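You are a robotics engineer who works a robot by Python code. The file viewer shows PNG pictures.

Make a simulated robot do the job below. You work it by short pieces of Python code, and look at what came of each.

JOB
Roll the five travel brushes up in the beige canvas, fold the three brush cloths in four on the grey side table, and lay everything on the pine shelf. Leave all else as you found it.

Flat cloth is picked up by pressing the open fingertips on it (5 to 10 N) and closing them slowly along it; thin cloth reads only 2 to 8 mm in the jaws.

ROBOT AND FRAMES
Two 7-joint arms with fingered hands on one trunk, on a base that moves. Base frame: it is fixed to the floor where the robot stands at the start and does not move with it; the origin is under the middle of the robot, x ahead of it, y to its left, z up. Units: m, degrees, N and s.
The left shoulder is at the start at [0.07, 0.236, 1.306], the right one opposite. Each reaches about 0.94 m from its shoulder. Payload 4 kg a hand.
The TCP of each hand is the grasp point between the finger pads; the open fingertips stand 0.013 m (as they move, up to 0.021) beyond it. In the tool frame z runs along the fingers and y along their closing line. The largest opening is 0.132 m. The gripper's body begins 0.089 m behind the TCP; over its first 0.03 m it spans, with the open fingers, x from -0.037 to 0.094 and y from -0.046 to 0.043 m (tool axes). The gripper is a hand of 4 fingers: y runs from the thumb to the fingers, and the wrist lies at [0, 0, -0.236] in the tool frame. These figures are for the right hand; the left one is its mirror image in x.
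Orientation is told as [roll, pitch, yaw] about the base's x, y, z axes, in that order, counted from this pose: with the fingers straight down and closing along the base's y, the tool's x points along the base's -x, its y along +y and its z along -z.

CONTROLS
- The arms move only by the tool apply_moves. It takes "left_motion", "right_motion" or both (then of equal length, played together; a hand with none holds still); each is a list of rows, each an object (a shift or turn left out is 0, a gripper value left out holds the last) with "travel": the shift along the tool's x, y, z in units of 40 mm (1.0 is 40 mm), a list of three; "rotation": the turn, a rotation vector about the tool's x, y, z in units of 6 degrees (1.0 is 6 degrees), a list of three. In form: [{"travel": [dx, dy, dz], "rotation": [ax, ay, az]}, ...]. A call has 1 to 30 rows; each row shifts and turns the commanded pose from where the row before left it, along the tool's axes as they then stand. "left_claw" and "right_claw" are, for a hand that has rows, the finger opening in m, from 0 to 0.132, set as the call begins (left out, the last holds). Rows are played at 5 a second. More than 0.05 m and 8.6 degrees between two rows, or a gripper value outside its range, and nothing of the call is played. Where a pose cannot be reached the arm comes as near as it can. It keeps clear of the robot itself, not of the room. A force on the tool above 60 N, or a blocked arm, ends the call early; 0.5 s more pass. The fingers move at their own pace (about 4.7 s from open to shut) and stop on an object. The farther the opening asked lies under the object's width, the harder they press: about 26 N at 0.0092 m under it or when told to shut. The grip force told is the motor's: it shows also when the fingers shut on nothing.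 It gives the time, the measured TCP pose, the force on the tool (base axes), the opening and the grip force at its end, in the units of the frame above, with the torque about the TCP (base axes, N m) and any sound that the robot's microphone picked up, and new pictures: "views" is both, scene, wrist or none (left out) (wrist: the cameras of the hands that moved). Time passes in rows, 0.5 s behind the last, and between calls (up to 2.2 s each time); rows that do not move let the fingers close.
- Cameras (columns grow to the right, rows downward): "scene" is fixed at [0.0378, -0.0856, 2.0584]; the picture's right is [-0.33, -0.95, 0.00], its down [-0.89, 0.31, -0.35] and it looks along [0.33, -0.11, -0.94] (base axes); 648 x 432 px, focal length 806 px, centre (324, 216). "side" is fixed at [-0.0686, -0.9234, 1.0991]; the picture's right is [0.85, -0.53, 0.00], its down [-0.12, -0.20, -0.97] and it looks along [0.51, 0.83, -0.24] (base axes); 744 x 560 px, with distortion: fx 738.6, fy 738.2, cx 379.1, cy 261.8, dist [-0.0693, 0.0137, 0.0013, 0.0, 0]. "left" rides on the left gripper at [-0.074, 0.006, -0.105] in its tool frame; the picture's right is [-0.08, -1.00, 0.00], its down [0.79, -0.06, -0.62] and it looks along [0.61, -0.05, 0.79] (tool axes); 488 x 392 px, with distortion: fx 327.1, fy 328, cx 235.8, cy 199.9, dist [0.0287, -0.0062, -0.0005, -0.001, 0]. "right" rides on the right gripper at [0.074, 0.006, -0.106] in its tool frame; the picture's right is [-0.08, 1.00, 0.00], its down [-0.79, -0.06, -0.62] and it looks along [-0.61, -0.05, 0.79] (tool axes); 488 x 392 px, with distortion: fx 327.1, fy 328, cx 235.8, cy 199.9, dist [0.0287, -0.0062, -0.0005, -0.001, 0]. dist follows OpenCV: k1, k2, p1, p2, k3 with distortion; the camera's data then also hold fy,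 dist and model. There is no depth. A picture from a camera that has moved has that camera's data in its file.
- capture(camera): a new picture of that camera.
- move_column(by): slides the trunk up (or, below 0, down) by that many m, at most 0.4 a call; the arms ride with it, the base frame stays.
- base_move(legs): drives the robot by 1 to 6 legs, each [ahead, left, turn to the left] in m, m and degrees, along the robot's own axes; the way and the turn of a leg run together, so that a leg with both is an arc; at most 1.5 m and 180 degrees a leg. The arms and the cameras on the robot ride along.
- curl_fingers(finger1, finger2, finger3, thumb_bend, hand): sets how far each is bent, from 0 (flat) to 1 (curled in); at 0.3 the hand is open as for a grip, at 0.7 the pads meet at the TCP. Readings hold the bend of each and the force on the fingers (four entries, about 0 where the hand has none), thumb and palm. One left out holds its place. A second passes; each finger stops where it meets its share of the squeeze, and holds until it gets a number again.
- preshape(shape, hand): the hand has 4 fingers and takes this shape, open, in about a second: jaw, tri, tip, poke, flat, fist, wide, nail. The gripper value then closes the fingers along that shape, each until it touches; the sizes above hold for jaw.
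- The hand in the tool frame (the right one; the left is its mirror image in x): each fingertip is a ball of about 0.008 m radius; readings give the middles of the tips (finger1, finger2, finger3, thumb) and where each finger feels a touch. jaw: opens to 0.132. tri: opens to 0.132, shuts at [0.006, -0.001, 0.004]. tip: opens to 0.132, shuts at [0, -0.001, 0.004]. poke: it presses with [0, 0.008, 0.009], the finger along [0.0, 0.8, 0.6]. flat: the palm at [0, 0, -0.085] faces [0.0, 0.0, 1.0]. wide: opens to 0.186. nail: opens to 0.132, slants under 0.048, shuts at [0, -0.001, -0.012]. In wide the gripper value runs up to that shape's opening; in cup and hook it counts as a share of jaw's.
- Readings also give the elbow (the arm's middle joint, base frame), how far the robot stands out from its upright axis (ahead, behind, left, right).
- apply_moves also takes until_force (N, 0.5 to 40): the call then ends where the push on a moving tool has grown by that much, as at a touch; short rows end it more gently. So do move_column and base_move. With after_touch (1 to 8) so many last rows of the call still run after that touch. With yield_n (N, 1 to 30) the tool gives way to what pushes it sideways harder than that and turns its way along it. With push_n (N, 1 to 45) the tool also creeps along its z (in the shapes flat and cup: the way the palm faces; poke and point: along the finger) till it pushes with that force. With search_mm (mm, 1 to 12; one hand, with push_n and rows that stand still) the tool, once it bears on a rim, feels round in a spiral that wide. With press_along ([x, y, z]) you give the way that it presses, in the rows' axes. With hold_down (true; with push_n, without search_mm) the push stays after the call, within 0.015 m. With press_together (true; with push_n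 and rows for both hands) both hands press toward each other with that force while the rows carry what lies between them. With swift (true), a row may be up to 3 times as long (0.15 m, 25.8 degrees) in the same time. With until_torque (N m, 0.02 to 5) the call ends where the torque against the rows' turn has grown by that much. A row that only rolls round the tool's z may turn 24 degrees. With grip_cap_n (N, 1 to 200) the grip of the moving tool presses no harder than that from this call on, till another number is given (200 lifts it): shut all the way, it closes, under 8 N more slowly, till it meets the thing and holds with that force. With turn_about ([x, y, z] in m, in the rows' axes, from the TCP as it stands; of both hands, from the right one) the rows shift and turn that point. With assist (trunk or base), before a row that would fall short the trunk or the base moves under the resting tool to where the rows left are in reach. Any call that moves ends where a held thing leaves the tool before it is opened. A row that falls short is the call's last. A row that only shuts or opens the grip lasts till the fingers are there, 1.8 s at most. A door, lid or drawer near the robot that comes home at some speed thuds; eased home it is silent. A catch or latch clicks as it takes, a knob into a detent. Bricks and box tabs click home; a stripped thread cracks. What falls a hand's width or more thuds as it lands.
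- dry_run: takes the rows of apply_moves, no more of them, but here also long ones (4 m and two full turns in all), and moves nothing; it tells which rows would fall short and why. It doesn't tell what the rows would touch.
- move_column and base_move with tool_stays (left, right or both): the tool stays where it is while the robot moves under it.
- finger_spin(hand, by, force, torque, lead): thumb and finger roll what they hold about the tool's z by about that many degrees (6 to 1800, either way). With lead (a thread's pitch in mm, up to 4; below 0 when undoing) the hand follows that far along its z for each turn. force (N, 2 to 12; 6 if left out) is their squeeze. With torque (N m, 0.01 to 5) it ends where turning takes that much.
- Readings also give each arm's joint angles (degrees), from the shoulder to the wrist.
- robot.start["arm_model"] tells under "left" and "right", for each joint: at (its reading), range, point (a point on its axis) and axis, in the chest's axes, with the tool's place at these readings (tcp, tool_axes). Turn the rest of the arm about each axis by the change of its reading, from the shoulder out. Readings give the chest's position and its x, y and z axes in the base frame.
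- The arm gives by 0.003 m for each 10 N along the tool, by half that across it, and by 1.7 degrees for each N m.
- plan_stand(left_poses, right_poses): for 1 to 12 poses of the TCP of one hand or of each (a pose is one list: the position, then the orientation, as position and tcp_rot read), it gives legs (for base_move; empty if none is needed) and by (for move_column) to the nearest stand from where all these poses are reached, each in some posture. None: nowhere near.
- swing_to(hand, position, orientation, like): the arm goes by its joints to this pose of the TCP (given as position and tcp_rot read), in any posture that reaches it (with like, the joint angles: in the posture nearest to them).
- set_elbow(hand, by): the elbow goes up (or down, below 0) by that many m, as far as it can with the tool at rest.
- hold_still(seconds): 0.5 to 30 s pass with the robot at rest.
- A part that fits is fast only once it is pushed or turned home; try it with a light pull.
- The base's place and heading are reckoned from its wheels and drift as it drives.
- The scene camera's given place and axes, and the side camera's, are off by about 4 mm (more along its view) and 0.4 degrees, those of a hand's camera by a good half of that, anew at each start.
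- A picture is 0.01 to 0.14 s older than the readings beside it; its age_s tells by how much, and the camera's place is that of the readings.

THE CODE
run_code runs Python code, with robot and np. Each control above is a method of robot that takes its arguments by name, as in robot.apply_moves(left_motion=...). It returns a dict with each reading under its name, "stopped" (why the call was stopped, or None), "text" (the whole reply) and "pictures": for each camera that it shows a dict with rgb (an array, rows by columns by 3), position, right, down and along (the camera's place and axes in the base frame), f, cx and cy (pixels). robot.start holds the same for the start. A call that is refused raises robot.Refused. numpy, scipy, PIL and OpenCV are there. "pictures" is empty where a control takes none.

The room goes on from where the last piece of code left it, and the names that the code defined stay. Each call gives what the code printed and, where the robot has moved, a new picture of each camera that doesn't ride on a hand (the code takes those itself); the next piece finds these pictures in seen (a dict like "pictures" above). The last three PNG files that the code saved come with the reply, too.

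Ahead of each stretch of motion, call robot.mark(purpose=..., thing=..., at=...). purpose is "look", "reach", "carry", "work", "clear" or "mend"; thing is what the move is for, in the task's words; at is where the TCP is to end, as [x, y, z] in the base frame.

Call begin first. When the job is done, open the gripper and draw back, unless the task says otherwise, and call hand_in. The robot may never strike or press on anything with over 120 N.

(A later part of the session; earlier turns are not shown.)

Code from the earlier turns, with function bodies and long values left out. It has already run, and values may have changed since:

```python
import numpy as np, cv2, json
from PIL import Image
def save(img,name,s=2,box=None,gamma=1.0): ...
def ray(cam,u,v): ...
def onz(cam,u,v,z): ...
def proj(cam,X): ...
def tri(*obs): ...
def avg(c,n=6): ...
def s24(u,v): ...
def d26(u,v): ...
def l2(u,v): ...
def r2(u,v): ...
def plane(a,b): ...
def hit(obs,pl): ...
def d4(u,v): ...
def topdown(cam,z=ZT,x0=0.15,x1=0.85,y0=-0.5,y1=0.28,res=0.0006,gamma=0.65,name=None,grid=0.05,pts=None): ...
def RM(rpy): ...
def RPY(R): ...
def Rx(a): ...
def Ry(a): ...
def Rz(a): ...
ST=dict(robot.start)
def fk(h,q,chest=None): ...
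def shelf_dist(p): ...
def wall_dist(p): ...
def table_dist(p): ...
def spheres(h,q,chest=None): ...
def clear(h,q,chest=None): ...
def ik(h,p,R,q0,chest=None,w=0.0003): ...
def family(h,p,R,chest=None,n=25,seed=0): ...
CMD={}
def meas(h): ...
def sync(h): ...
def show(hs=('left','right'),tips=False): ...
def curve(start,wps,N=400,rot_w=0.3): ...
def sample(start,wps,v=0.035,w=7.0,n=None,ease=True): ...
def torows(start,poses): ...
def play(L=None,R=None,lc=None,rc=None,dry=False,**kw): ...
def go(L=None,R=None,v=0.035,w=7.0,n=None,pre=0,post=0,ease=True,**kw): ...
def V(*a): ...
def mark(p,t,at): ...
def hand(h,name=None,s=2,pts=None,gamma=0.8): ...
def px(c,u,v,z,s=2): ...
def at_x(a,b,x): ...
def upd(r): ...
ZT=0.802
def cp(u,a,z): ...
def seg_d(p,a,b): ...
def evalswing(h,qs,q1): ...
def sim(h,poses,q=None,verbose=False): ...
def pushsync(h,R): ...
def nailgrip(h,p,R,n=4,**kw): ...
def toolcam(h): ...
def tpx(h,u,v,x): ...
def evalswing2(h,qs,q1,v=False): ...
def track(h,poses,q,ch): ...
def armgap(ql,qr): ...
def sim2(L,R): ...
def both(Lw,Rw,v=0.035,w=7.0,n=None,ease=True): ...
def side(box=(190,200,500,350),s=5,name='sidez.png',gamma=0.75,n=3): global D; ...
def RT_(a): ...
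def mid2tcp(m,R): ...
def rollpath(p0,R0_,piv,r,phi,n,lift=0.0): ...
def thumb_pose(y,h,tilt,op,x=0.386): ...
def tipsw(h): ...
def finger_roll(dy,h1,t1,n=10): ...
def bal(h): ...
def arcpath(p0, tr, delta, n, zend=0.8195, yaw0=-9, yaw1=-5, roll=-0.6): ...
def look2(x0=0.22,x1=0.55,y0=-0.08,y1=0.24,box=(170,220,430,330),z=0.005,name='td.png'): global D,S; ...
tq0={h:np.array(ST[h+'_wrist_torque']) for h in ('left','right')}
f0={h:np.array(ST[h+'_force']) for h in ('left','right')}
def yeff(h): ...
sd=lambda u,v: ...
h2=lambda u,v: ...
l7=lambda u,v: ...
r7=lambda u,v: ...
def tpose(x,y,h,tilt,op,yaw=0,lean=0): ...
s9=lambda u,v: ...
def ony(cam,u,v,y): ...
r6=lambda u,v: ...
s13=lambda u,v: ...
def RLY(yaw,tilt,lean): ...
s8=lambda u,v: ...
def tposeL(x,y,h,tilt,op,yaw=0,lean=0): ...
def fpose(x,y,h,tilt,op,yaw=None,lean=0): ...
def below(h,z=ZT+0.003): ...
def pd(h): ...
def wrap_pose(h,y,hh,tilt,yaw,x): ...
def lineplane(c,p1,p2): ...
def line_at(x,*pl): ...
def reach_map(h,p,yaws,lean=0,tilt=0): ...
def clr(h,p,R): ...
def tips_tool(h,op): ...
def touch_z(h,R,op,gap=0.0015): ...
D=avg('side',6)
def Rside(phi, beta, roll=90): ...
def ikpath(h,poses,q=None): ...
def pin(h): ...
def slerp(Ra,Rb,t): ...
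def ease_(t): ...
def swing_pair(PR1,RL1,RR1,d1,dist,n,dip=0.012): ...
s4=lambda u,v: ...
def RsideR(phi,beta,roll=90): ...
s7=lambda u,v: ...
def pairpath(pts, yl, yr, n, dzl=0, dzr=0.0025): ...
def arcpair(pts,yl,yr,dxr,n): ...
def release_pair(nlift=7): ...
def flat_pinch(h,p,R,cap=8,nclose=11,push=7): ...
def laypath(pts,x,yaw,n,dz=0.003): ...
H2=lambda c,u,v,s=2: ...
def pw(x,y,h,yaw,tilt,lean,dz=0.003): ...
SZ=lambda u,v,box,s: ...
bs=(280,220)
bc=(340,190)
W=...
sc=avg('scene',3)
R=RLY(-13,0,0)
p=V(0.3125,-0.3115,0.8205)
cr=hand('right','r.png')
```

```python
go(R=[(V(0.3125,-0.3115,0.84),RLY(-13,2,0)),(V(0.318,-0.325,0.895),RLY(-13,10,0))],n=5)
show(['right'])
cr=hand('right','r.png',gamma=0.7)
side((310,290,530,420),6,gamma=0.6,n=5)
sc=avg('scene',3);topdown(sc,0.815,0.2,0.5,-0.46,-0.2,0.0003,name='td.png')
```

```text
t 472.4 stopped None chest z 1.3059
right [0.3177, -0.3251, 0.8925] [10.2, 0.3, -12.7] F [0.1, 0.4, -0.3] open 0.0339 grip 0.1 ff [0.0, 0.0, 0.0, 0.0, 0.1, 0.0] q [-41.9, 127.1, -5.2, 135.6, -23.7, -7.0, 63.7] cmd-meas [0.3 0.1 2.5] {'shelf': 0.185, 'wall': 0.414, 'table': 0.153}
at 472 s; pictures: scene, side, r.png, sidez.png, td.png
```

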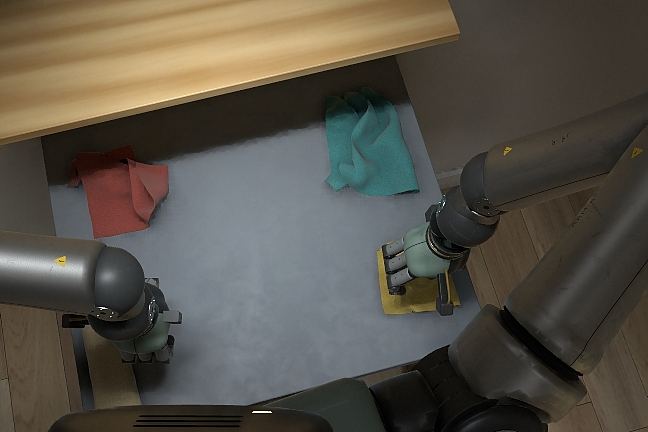

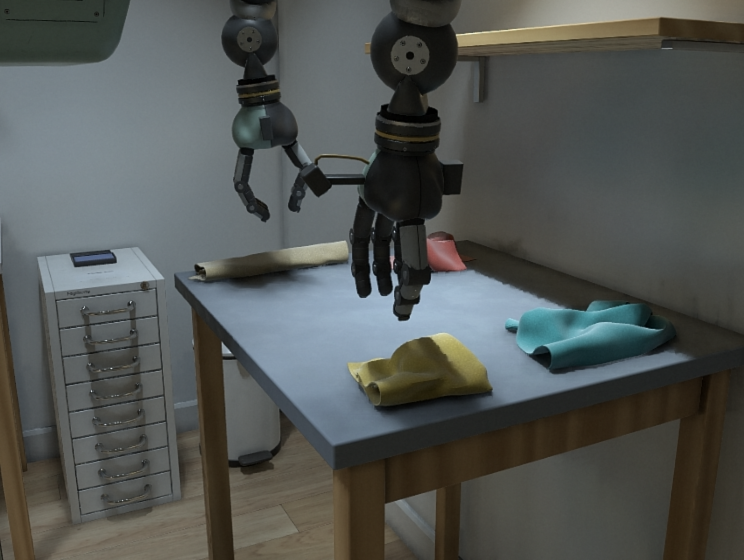

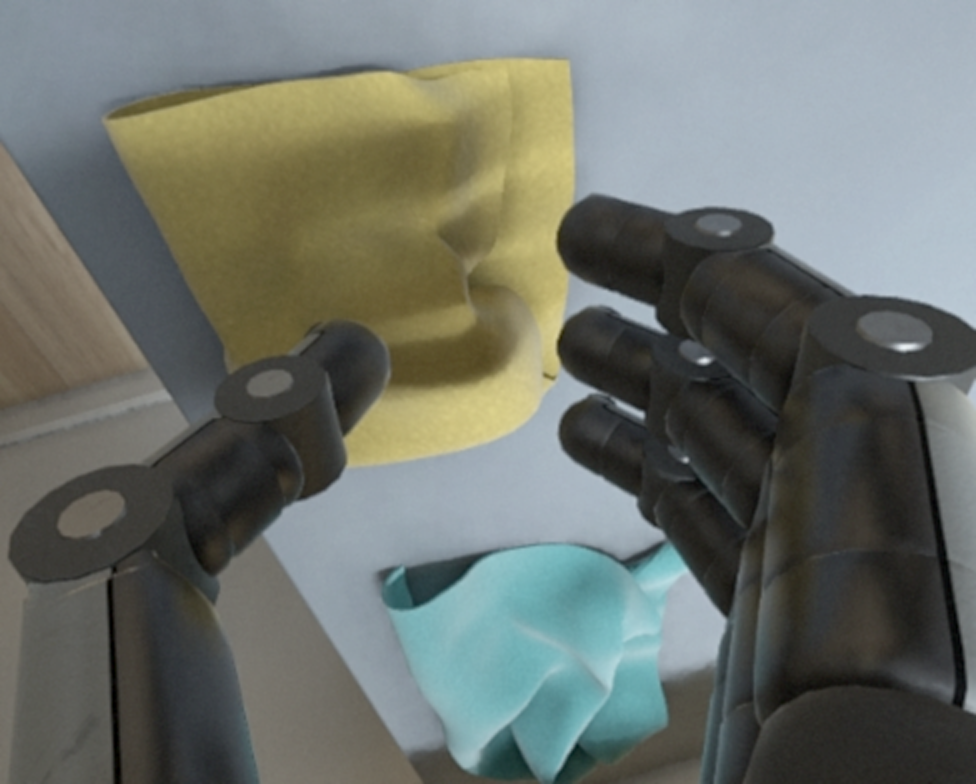

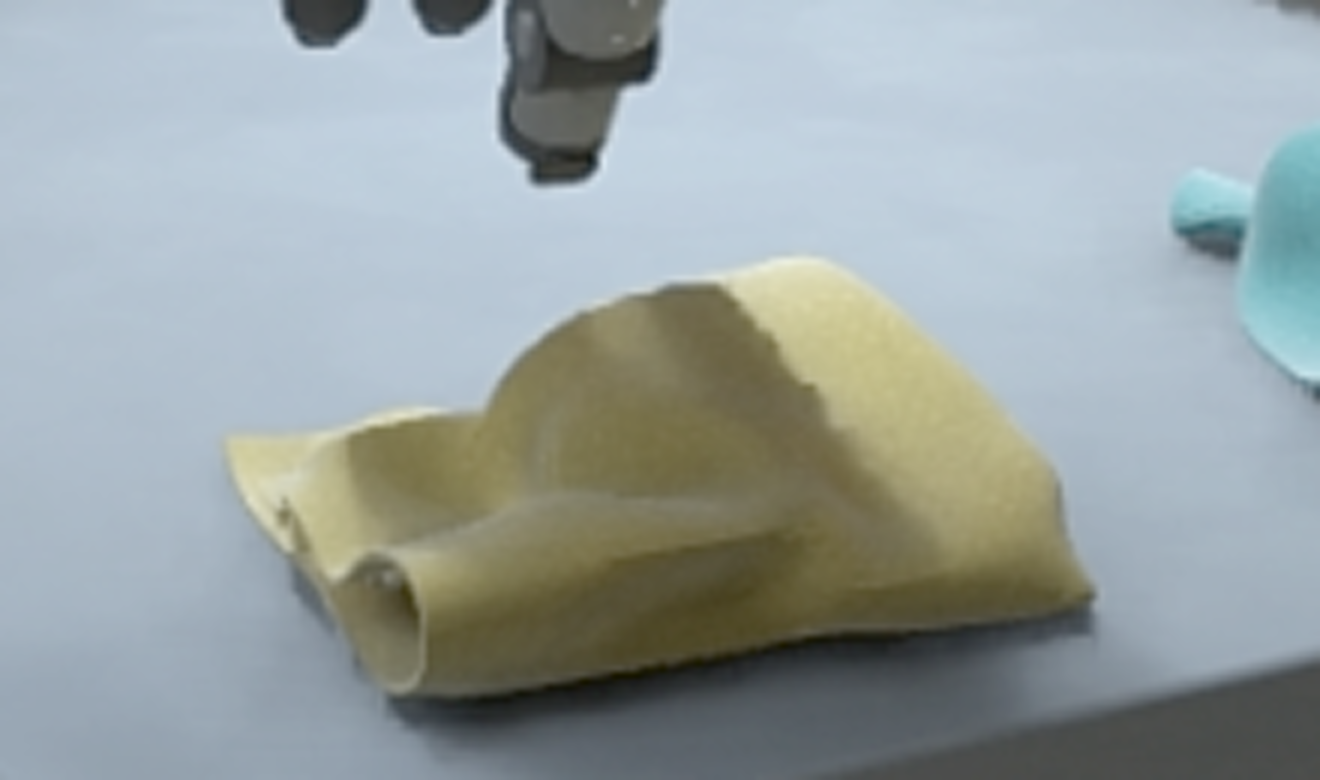

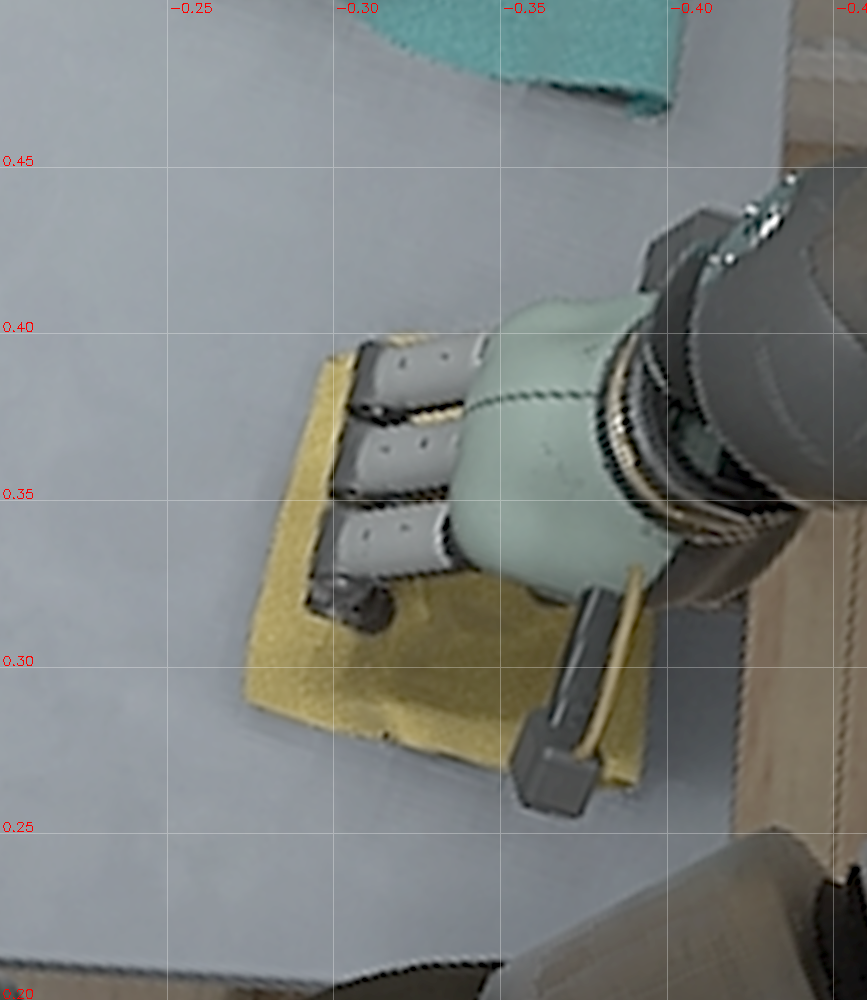

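```python
cl=hand('left','l.png',pts=np.array([[0.39,-0.30,0.81],[0.29,-0.276,0.806],[0.385,-0.32,0.845]]))
print(proj(cl,np.array([[0.39,-0.30,0.81],[0.29,-0.276,0.806],[0.385,-0.32,0.845]])))
bs=(310,290)
for y in (-0.31,-0.325,-0.34): print(ony(D,*SZ(810,258,bs,6),y).round(4),ony(D,*SZ(680,285,bs,6),y).round(4))
ims=[robot.capture(camera='right')['pictures']['right'] for i in range(5)]
cr=dict(ims[-1]);cr['rgb']=np.mean([i['rgb'].astype(float) for i in ims],0).astype(np.uint8)
im=cr['rgb'][15:245,40:310].astype(float);im=np.clip((im-60)*1.9,0,255).astype(np.uint8)
Image.fromarray(cv2.resize(im,None,fx=4.5,fy=4.5,interpolation=cv2.INTER_CUBIC)).save('rz.png')
print('notch',tri((D,*SZ(487,412,bs,6)),H2(cr,468,272)))
print('topnear',tri((D,*SZ(283,505,bs,6)),H2(cr,512,62)),px(cr,512,62,0.809),'A',px(cr,569,60,0.806),'B',px(cr,556,378,0.808))
```

```text
[[319.22943947 348.29194575]
 [241.11070041 357.43519092]
 [326.9292509  383.89943088]]
[ 0.3954 -0.31    0.0313] [ 0.3665 -0.31    0.0315]
[ 0.384  -0.325   0.0378] [ 0.3558 -0.325   0.038 ]
[ 0.3727 -0.34    0.0443] [ 0.3452 -0.34    0.0445]
notch (array([ 0.3276, -0.3168,  0.8224]), [0.0061, 0.0061])
topnear (array([ 0.2929, -0.289 ,  0.7994]), [0.003, 0.003]) [ 0.2878 -0.2893  0.809 ] A [ 0.2933 -0.2736  0.806 ] B [ 0.3948 -0.3006  0.808 ]
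at 472 s; pictures: l.png, rz.png
```

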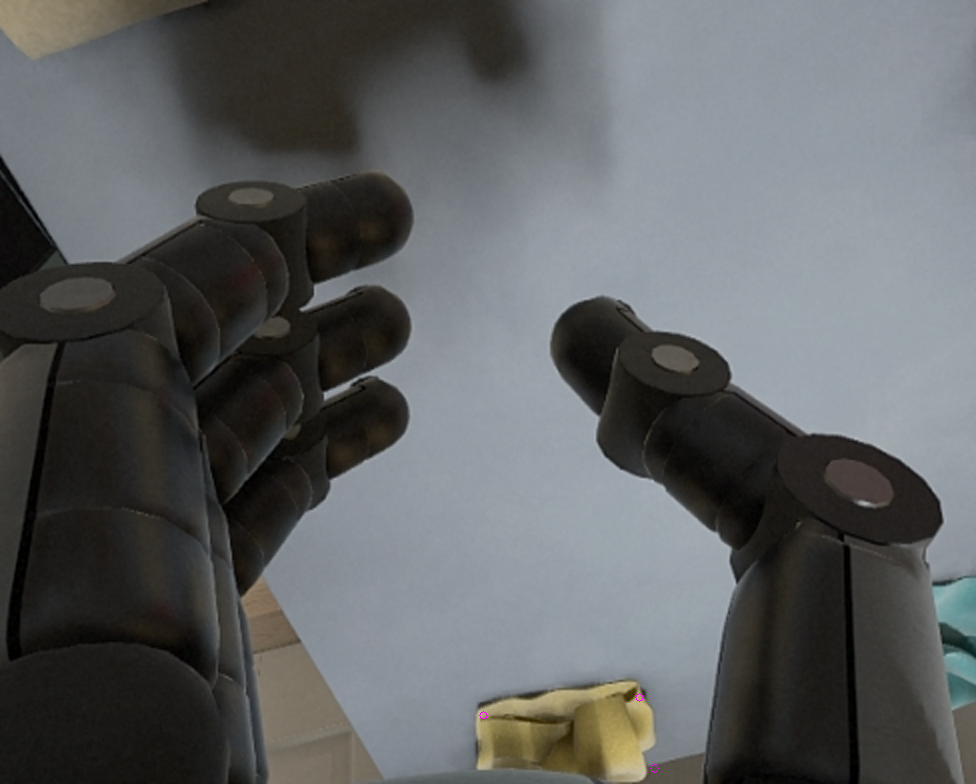

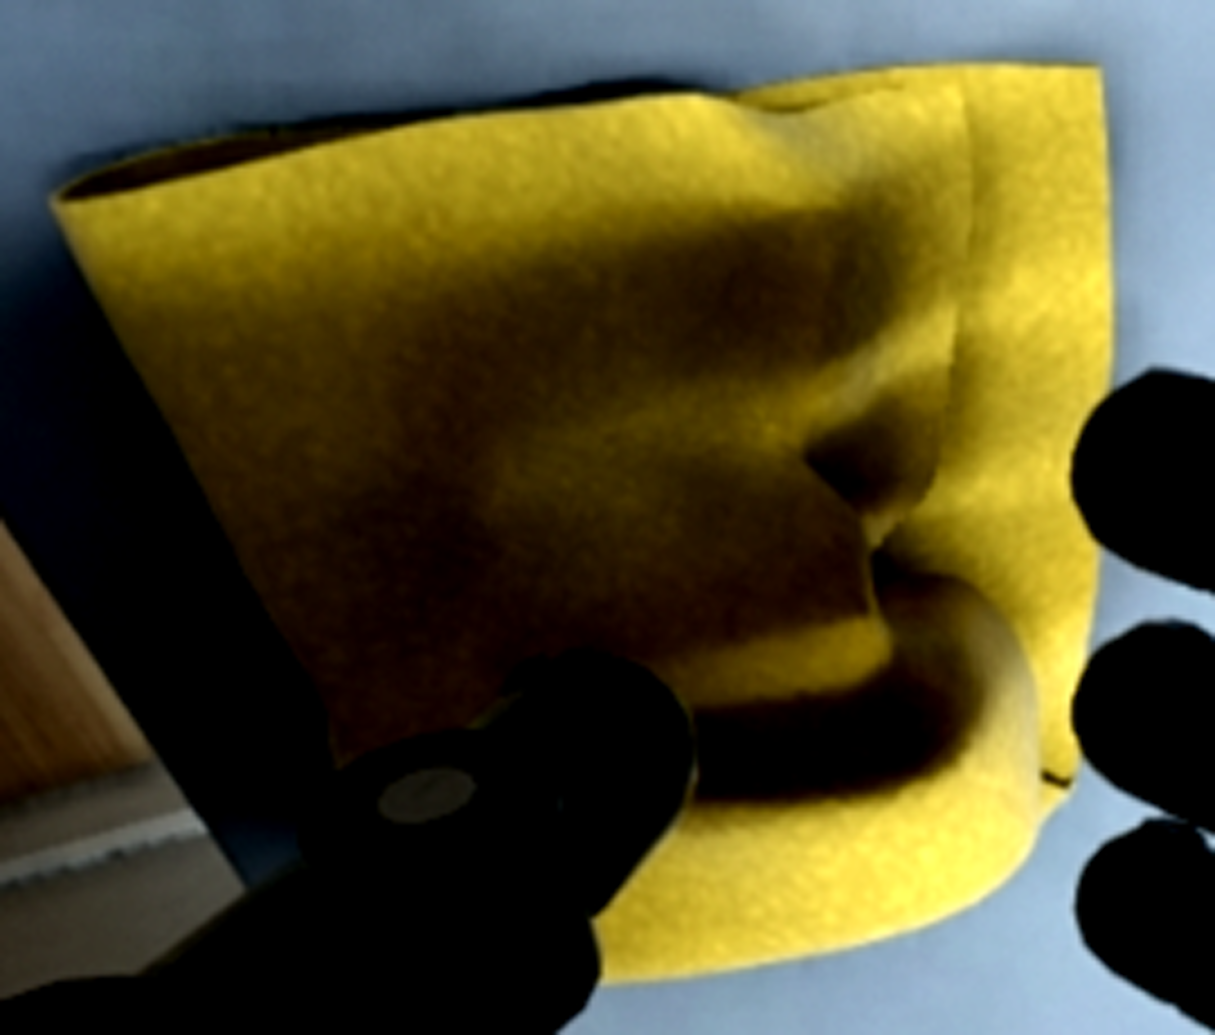

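```python
cl=avg('left',10)
im=cl['rgb'][325:392,225:345][::-1,::-1].astype(float);im=np.clip((im-40)*1.5,0,255).astype(np.uint8)
Image.fromarray(cv2.resize(im,None,fx=10,fy=10,interpolation=cv2.INTER_CUBIC)).save('lz.png')
```

```text
at 472 s; pictures: lz.png
```

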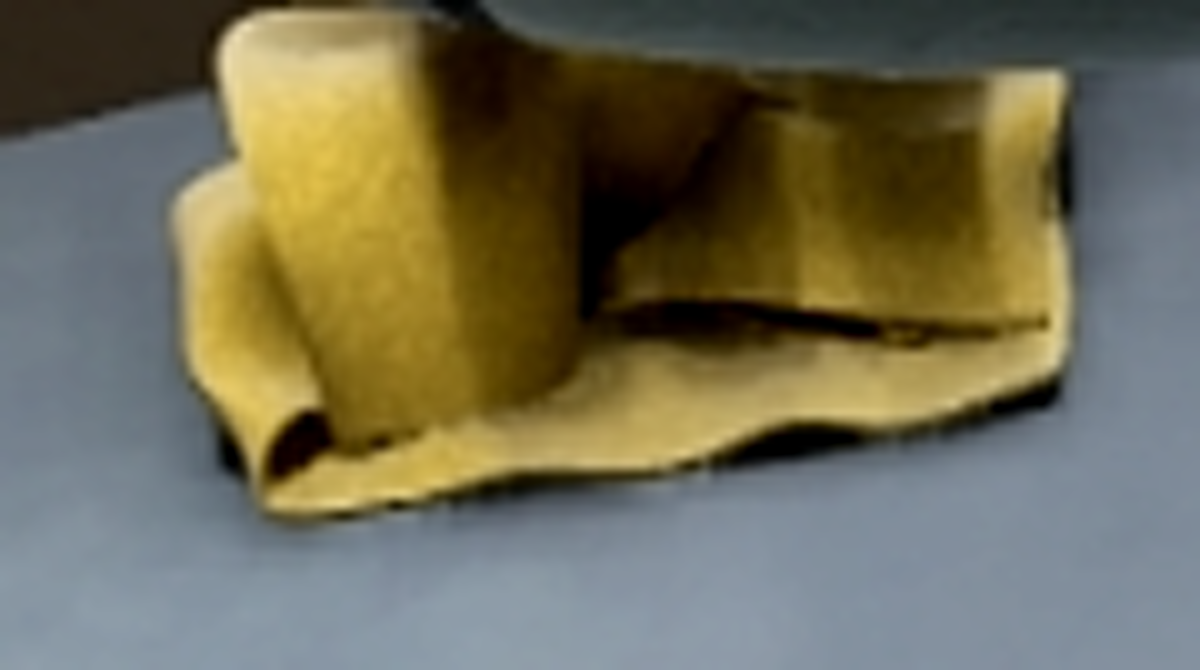

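```python
LZ=lambda u,v:(344.5-(u+.5)/10,391.5-(v+.5)/10)
print('A left',onz(cl,*LZ(1062,378),0.806).round(4),'B left',onz(cl,*LZ(275,515),0.805).round(4))
for uv in [(335,452),(450,422),(560,385),(585,330),(620,325),(900,335),(1045,325)]:
    print(uv,onz(cl,*LZ(*uv),0.807).round(4))
print('ridge',tri((D,*SZ(810,258,bs,6)),(cl,*LZ(260,15))),tri((D,*SZ(680,285,bs,6)),(cl,*LZ(430,15))))
print('ridge via right',tri(H2(cr,530,420),(cl,*LZ(235,60))),tri(H2(cr,538,360),(cl,*LZ(420,60))))
```

```text
A left [ 0.289  -0.2654  0.806 ] B left [ 0.3902 -0.2879  0.805 ]
(335, 452) [ 0.3805 -0.2951  0.807 ]
(450, 422) [ 0.3649 -0.2945  0.807 ]
(560, 385) [ 0.3497 -0.2959  0.807 ]
(585, 330) [ 0.3441 -0.3078  0.807 ]
(620, 325) [ 0.3395 -0.3066  0.807 ]
(900, 335) [ 0.3058 -0.2844  0.807 ]
(1045, 325) [ 0.2881 -0.2769  0.807 ]
ridge (array([ 0.374 , -0.3364,  0.8438]), [0.0016, 0.0016]) (array([ 0.3526, -0.3285,  0.8411]), [0.0009, 0.0009])
ridge via right (array([ 0.3769, -0.3162,  0.8461]), [0.0004, 0.0004]) (array([ 0.3558, -0.3082,  0.8446]), [0.0008, 0.0008])
at 472 s; pictures: none, as the robot has not moved
```

```python
R=RLY(-13,1,0)
mark('mend','yellow brush cloth: hump at the far corner',[0.370,-0.330,0.836])
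go(R=[(V(0.355,-0.329,0.882),RLY(-13,5,0)),(V(0.370,-0.330,0.860),R)],n=6,rc=0.052)
f0['right']=np.array(ST['right_force']);tq0['right']=np.array(ST['right_wrist_torque'])
show(['right'],True)
t=tipsw('right').copy();t[:,2]=ZT+0.027
cr=hand('right','r.png',pts=t,gamma=0.7)
side((310,270,530,420),6,gamma=0.6)
```

```text
t 474.2 stopped None chest z 1.3052
right [0.3697, -0.3294, 0.8573] [1.3, 0.6, -12.7] F [0.4, 0.4, -0.2] open 0.0513 grip 0.1 ff [0.1, 0.0, 0.0, 0.1, 0.0, 0.0] q [-58.9, 135.4, 12.7, 125.2, -32.1, -7.1, 73.4] cmd-meas [ 0.3 -0.6  2.7] {'shelf': 0.12, 'wall': 0.352, 'table': 0.119}
   tips [[0.0229, 0.0339, 0.0049], [-0.0003, 0.0338, 0.006], [-0.0232, 0.0342, 0.0058], [0.0002, -0.0348, 0.0041]] bend [0.54, 0.55, 0.54, 0.55]
at 474 s; pictures: scene, side, r.png, sidez.png
```

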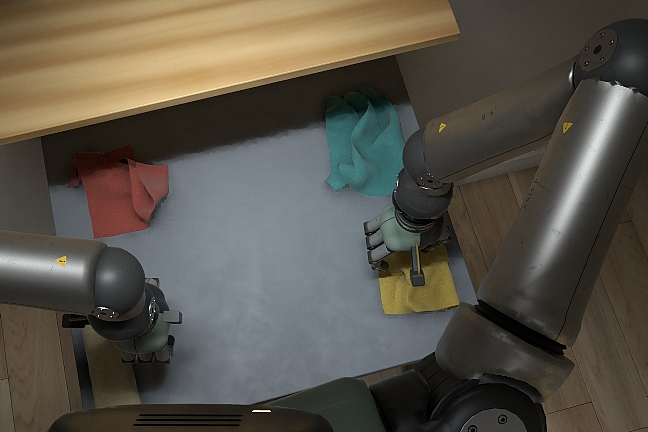

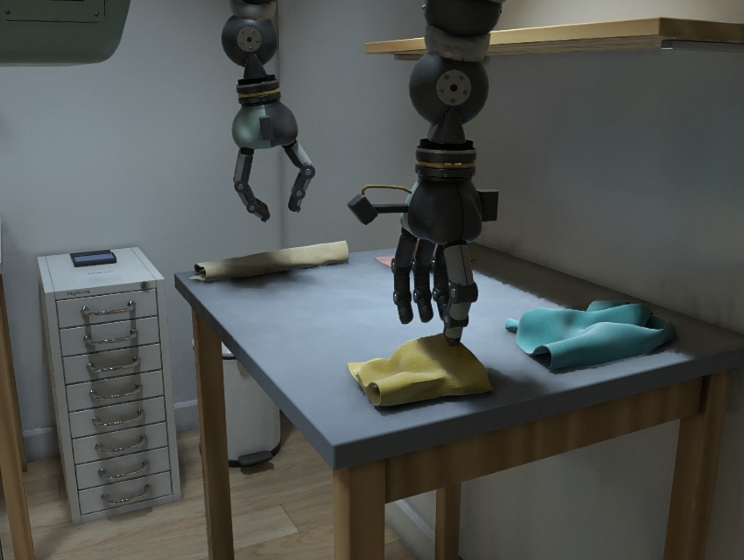

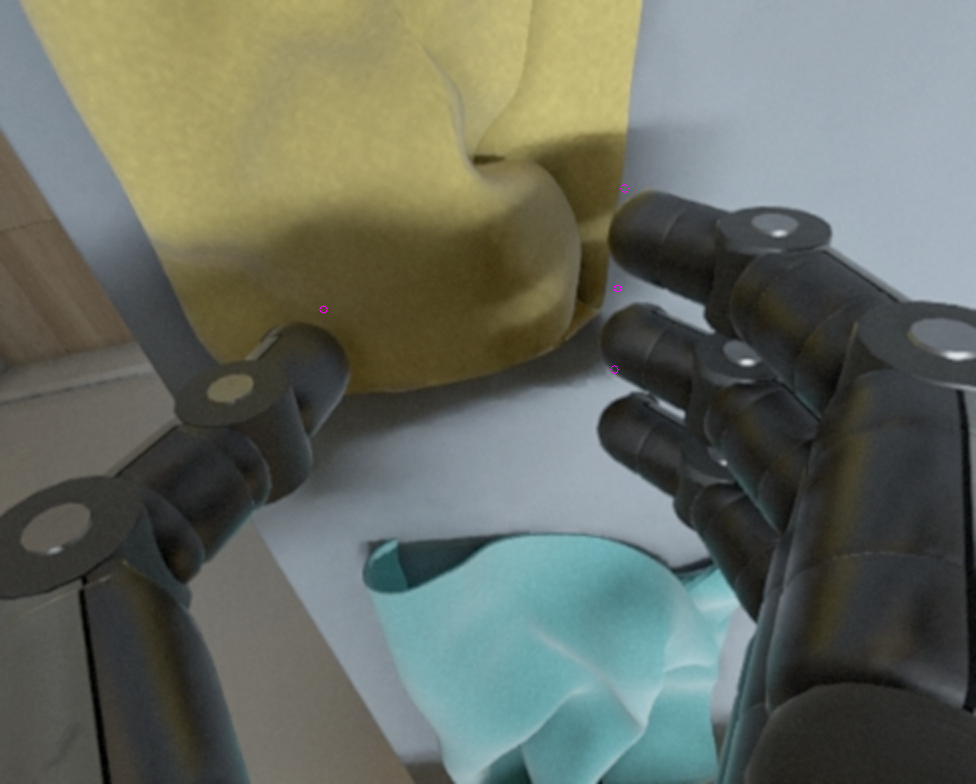

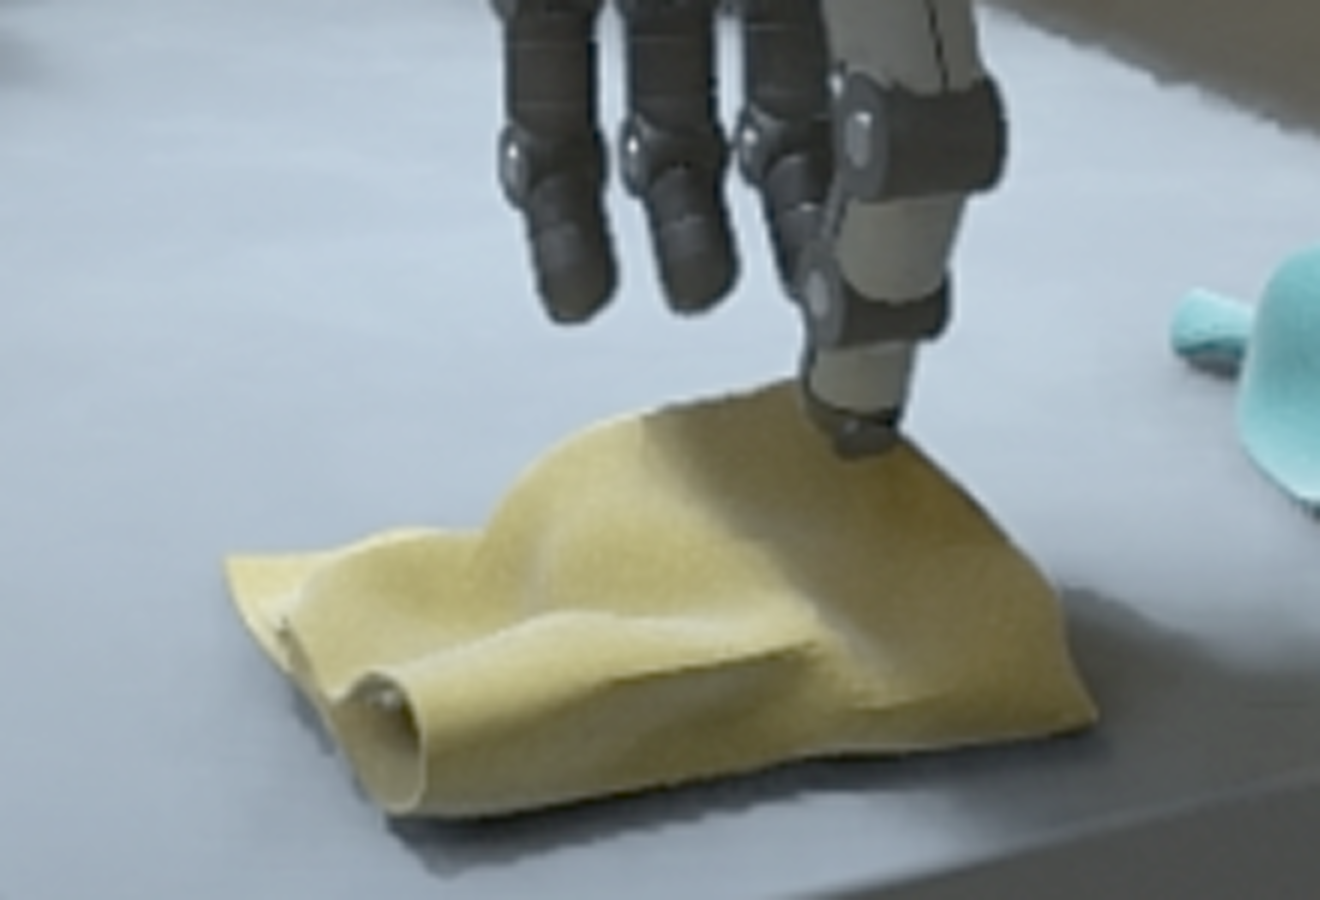

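```python
R=RLY(-13,1,0);p=V(0.3675,-0.3275,0.8365)
go(R=[(p,R)],n=3,ease=False)
play(R=[(p,R)]*10,rc=0.004,grip_cap_n=8)
show(['right'],True);print(pd('right'))
cr=hand('right','r.png',gamma=0.7)
side((310,270,530,420),6,gamma=0.6)
def lzoom():
    global cl
    cl=avg('left',6)
    im=cl['rgb'][315:392,215:355][::-1,::-1].astype(float);im=np.clip((im-30)*1.5,0,255).astype(np.uint8)
    Image.fromarray(cv2.resize(im,None,fx=8,fy=8,interpolation=cv2.INTER_CUBIC)).save('lz.png')
lzoom()
```

```text
t 479.2 stopped None chest z 1.3052
right [0.3666, -0.3271, 0.8342] [1.3, 0.6, -12.8] F [0.2, -0.1, -0.1] open 0.0015 grip 0.6 ff [0.0, 0.0, 0.0, 0.0, 0.0, 0.1] q [-63.8, 136.0, 13.8, 123.3, -30.2, -9.2, 73.0] cmd-meas [ 0.9 -0.4  2.3] {'shelf': 0.121, 'wall': 0.353, 'table': 0.096}
   tips [[0.0229, 0.0088, 0.0047], [0.0, 0.0094, 0.0057], [-0.0232, 0.0093, 0.0051], [0.0005, -0.0113, 0.0034]] bend [0.69, 0.69, 0.69, 0.7]
0.0207
at 479 s; pictures: scene, side, r.png, sidez.png, lz.png
```

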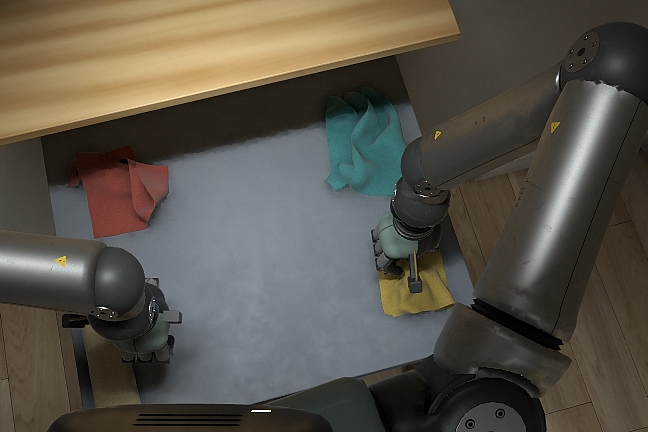

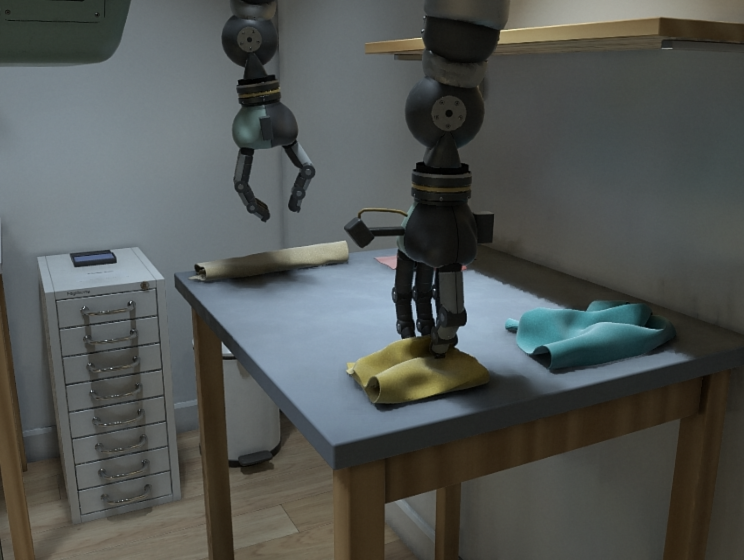

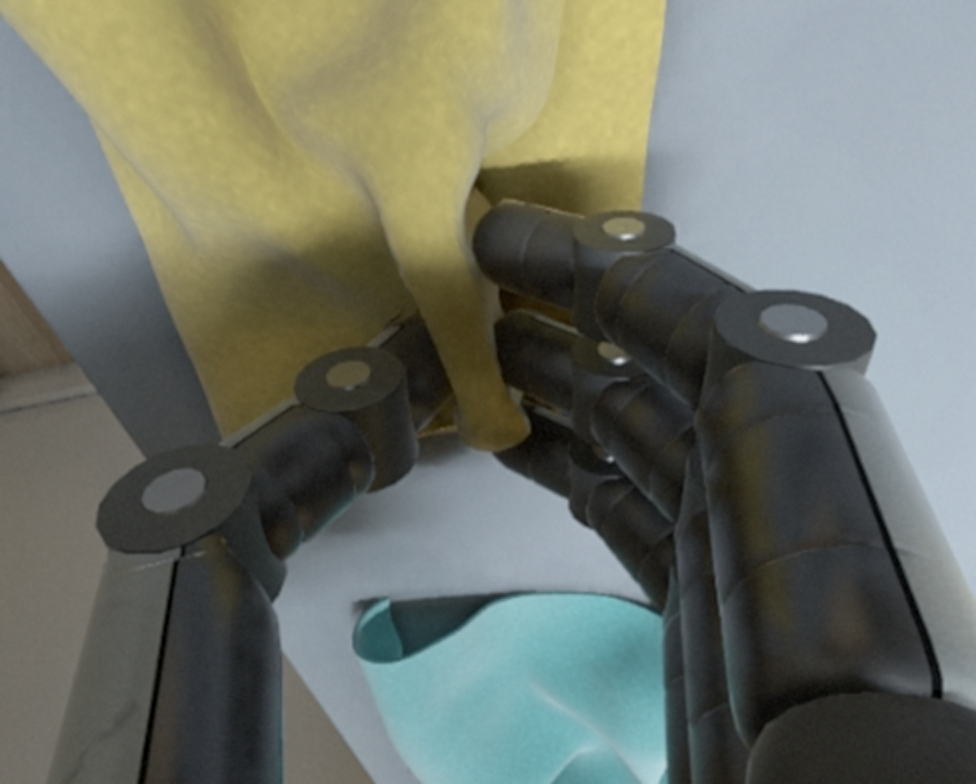

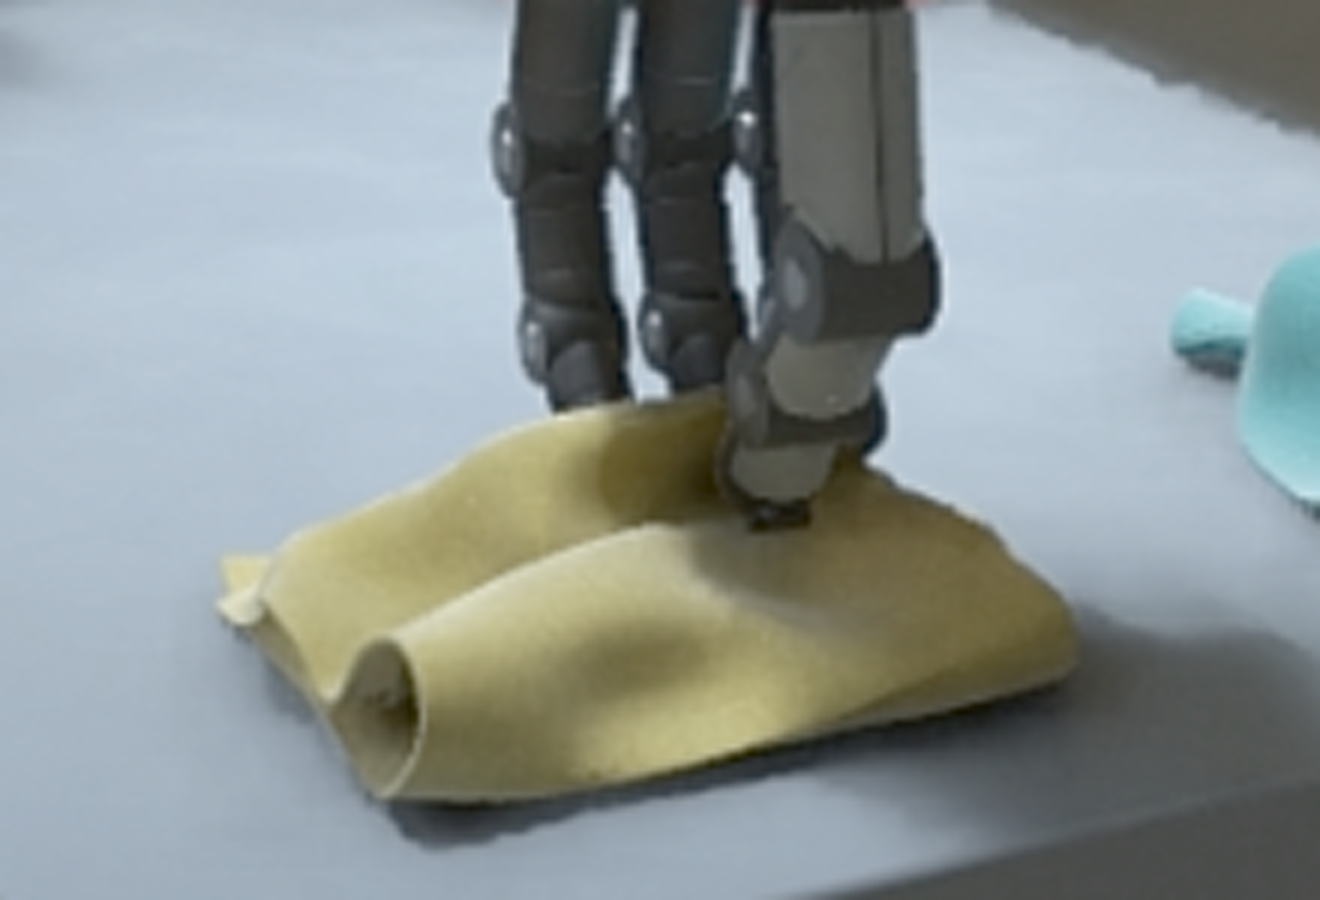

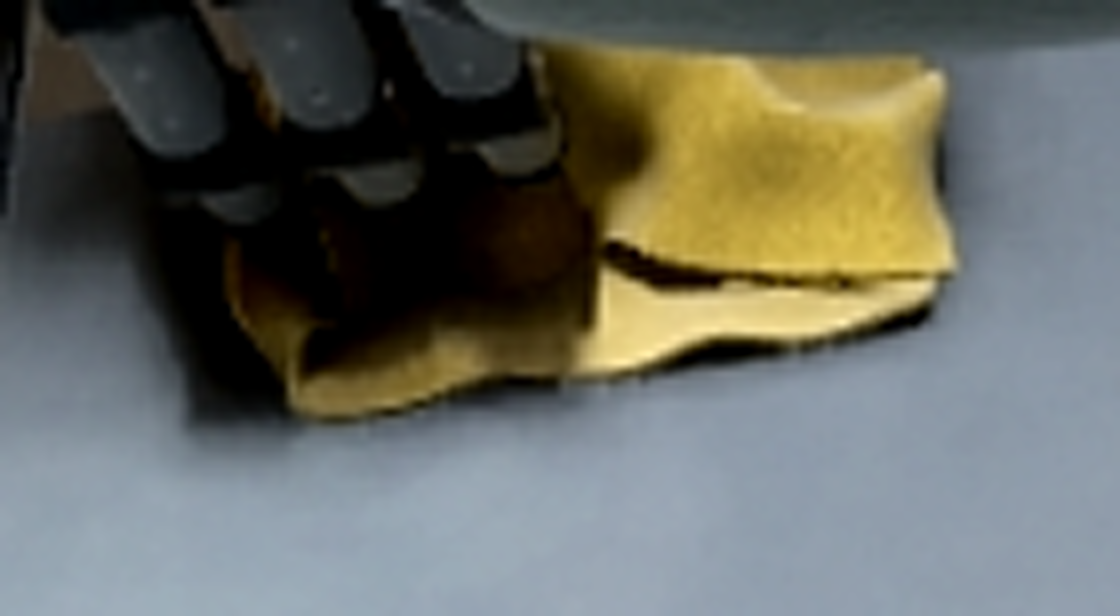

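```python
def lzoom(g=0.5,box=(215,315,355,392),s=8):
    global cl
    cl=avg('left',12)
    im=cl['rgb'][box[1]:box[3],box[0]:box[2]][::-1,::-1].astype(float);im=np.clip(255*(np.clip(im-10,0,255)/200)**g,0,255).astype(np.uint8)
    Image.fromarray(cv2.resize(im,None,fx=s,fy=s,interpolation=cv2.INTER_CUBIC)).save('lz.png')
lzoom()
```

```text
at 479 s; pictures: lz.png
```

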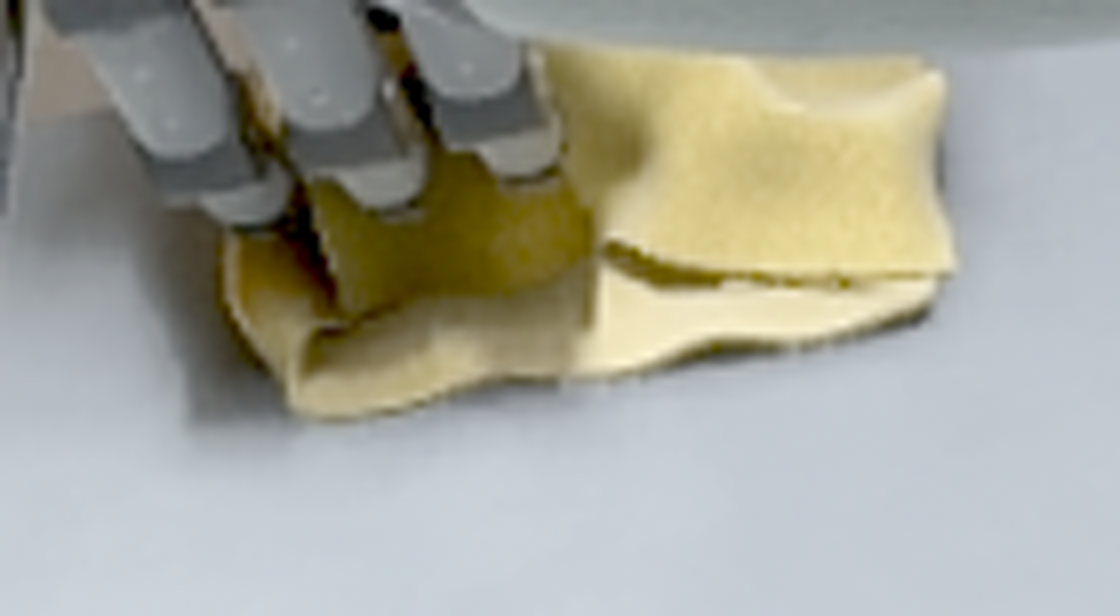

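```python
W=sample(CMD['right'],[pw(0.3695,-0.319,0.034,-13,14,0),pw(0.3705,-0.314,0.032,-13,28,0),pw(0.369,-0.321,0.022,-13,28,0),pw(0.3675,-0.328,0.017,-13,22,0)],n=9,ease=False)
play(R=W,dry=True)
mark('mend','yellow brush cloth: lay the flap out',list(W[-1][0]))
play(R=W)
show(['right'],True);print(pd('right'))
cr=hand('right','r.png',gamma=0.6)
side((310,270,530,420),6,gamma=0.6)
lzoom()
```

```text
every row is in reach
right fingertips at the last pose, as now bent (base frame): [[0.346, -0.313, 0.822], [0.369, -0.317, 0.822], [0.391, -0.323, 0.822], [0.365, -0.337, 0.816]]
t 481.6 stopped None chest z 1.3052
right [0.367, -0.3279, 0.8242] [21.9, 0.2, -12.8] F [0.5, 0.6, 0.7] open 0.0009 grip 0.5 ff [0.0, 0.0, 0.1, 0.1, 0.0, 0.0] q [-61.0, 117.0, 6.8, 117.7, -15.8, 3.2, 50.7] cmd-meas [ 0.4 -0.7  1.9] {'shelf': 0.155, 'wall': 0.37, 'table': 0.078}
   tips [[0.0228, 0.0078, 0.0054], [0.0, 0.0094, 0.0057], [-0.0228, 0.0074, 0.0048], [-0.0004, -0.0098, 0.0034]] bend [0.7, 0.69, 0.7, 0.7]
0.0192
at 482 s; pictures: scene, side, r.png, sidez.png, lz.png
```

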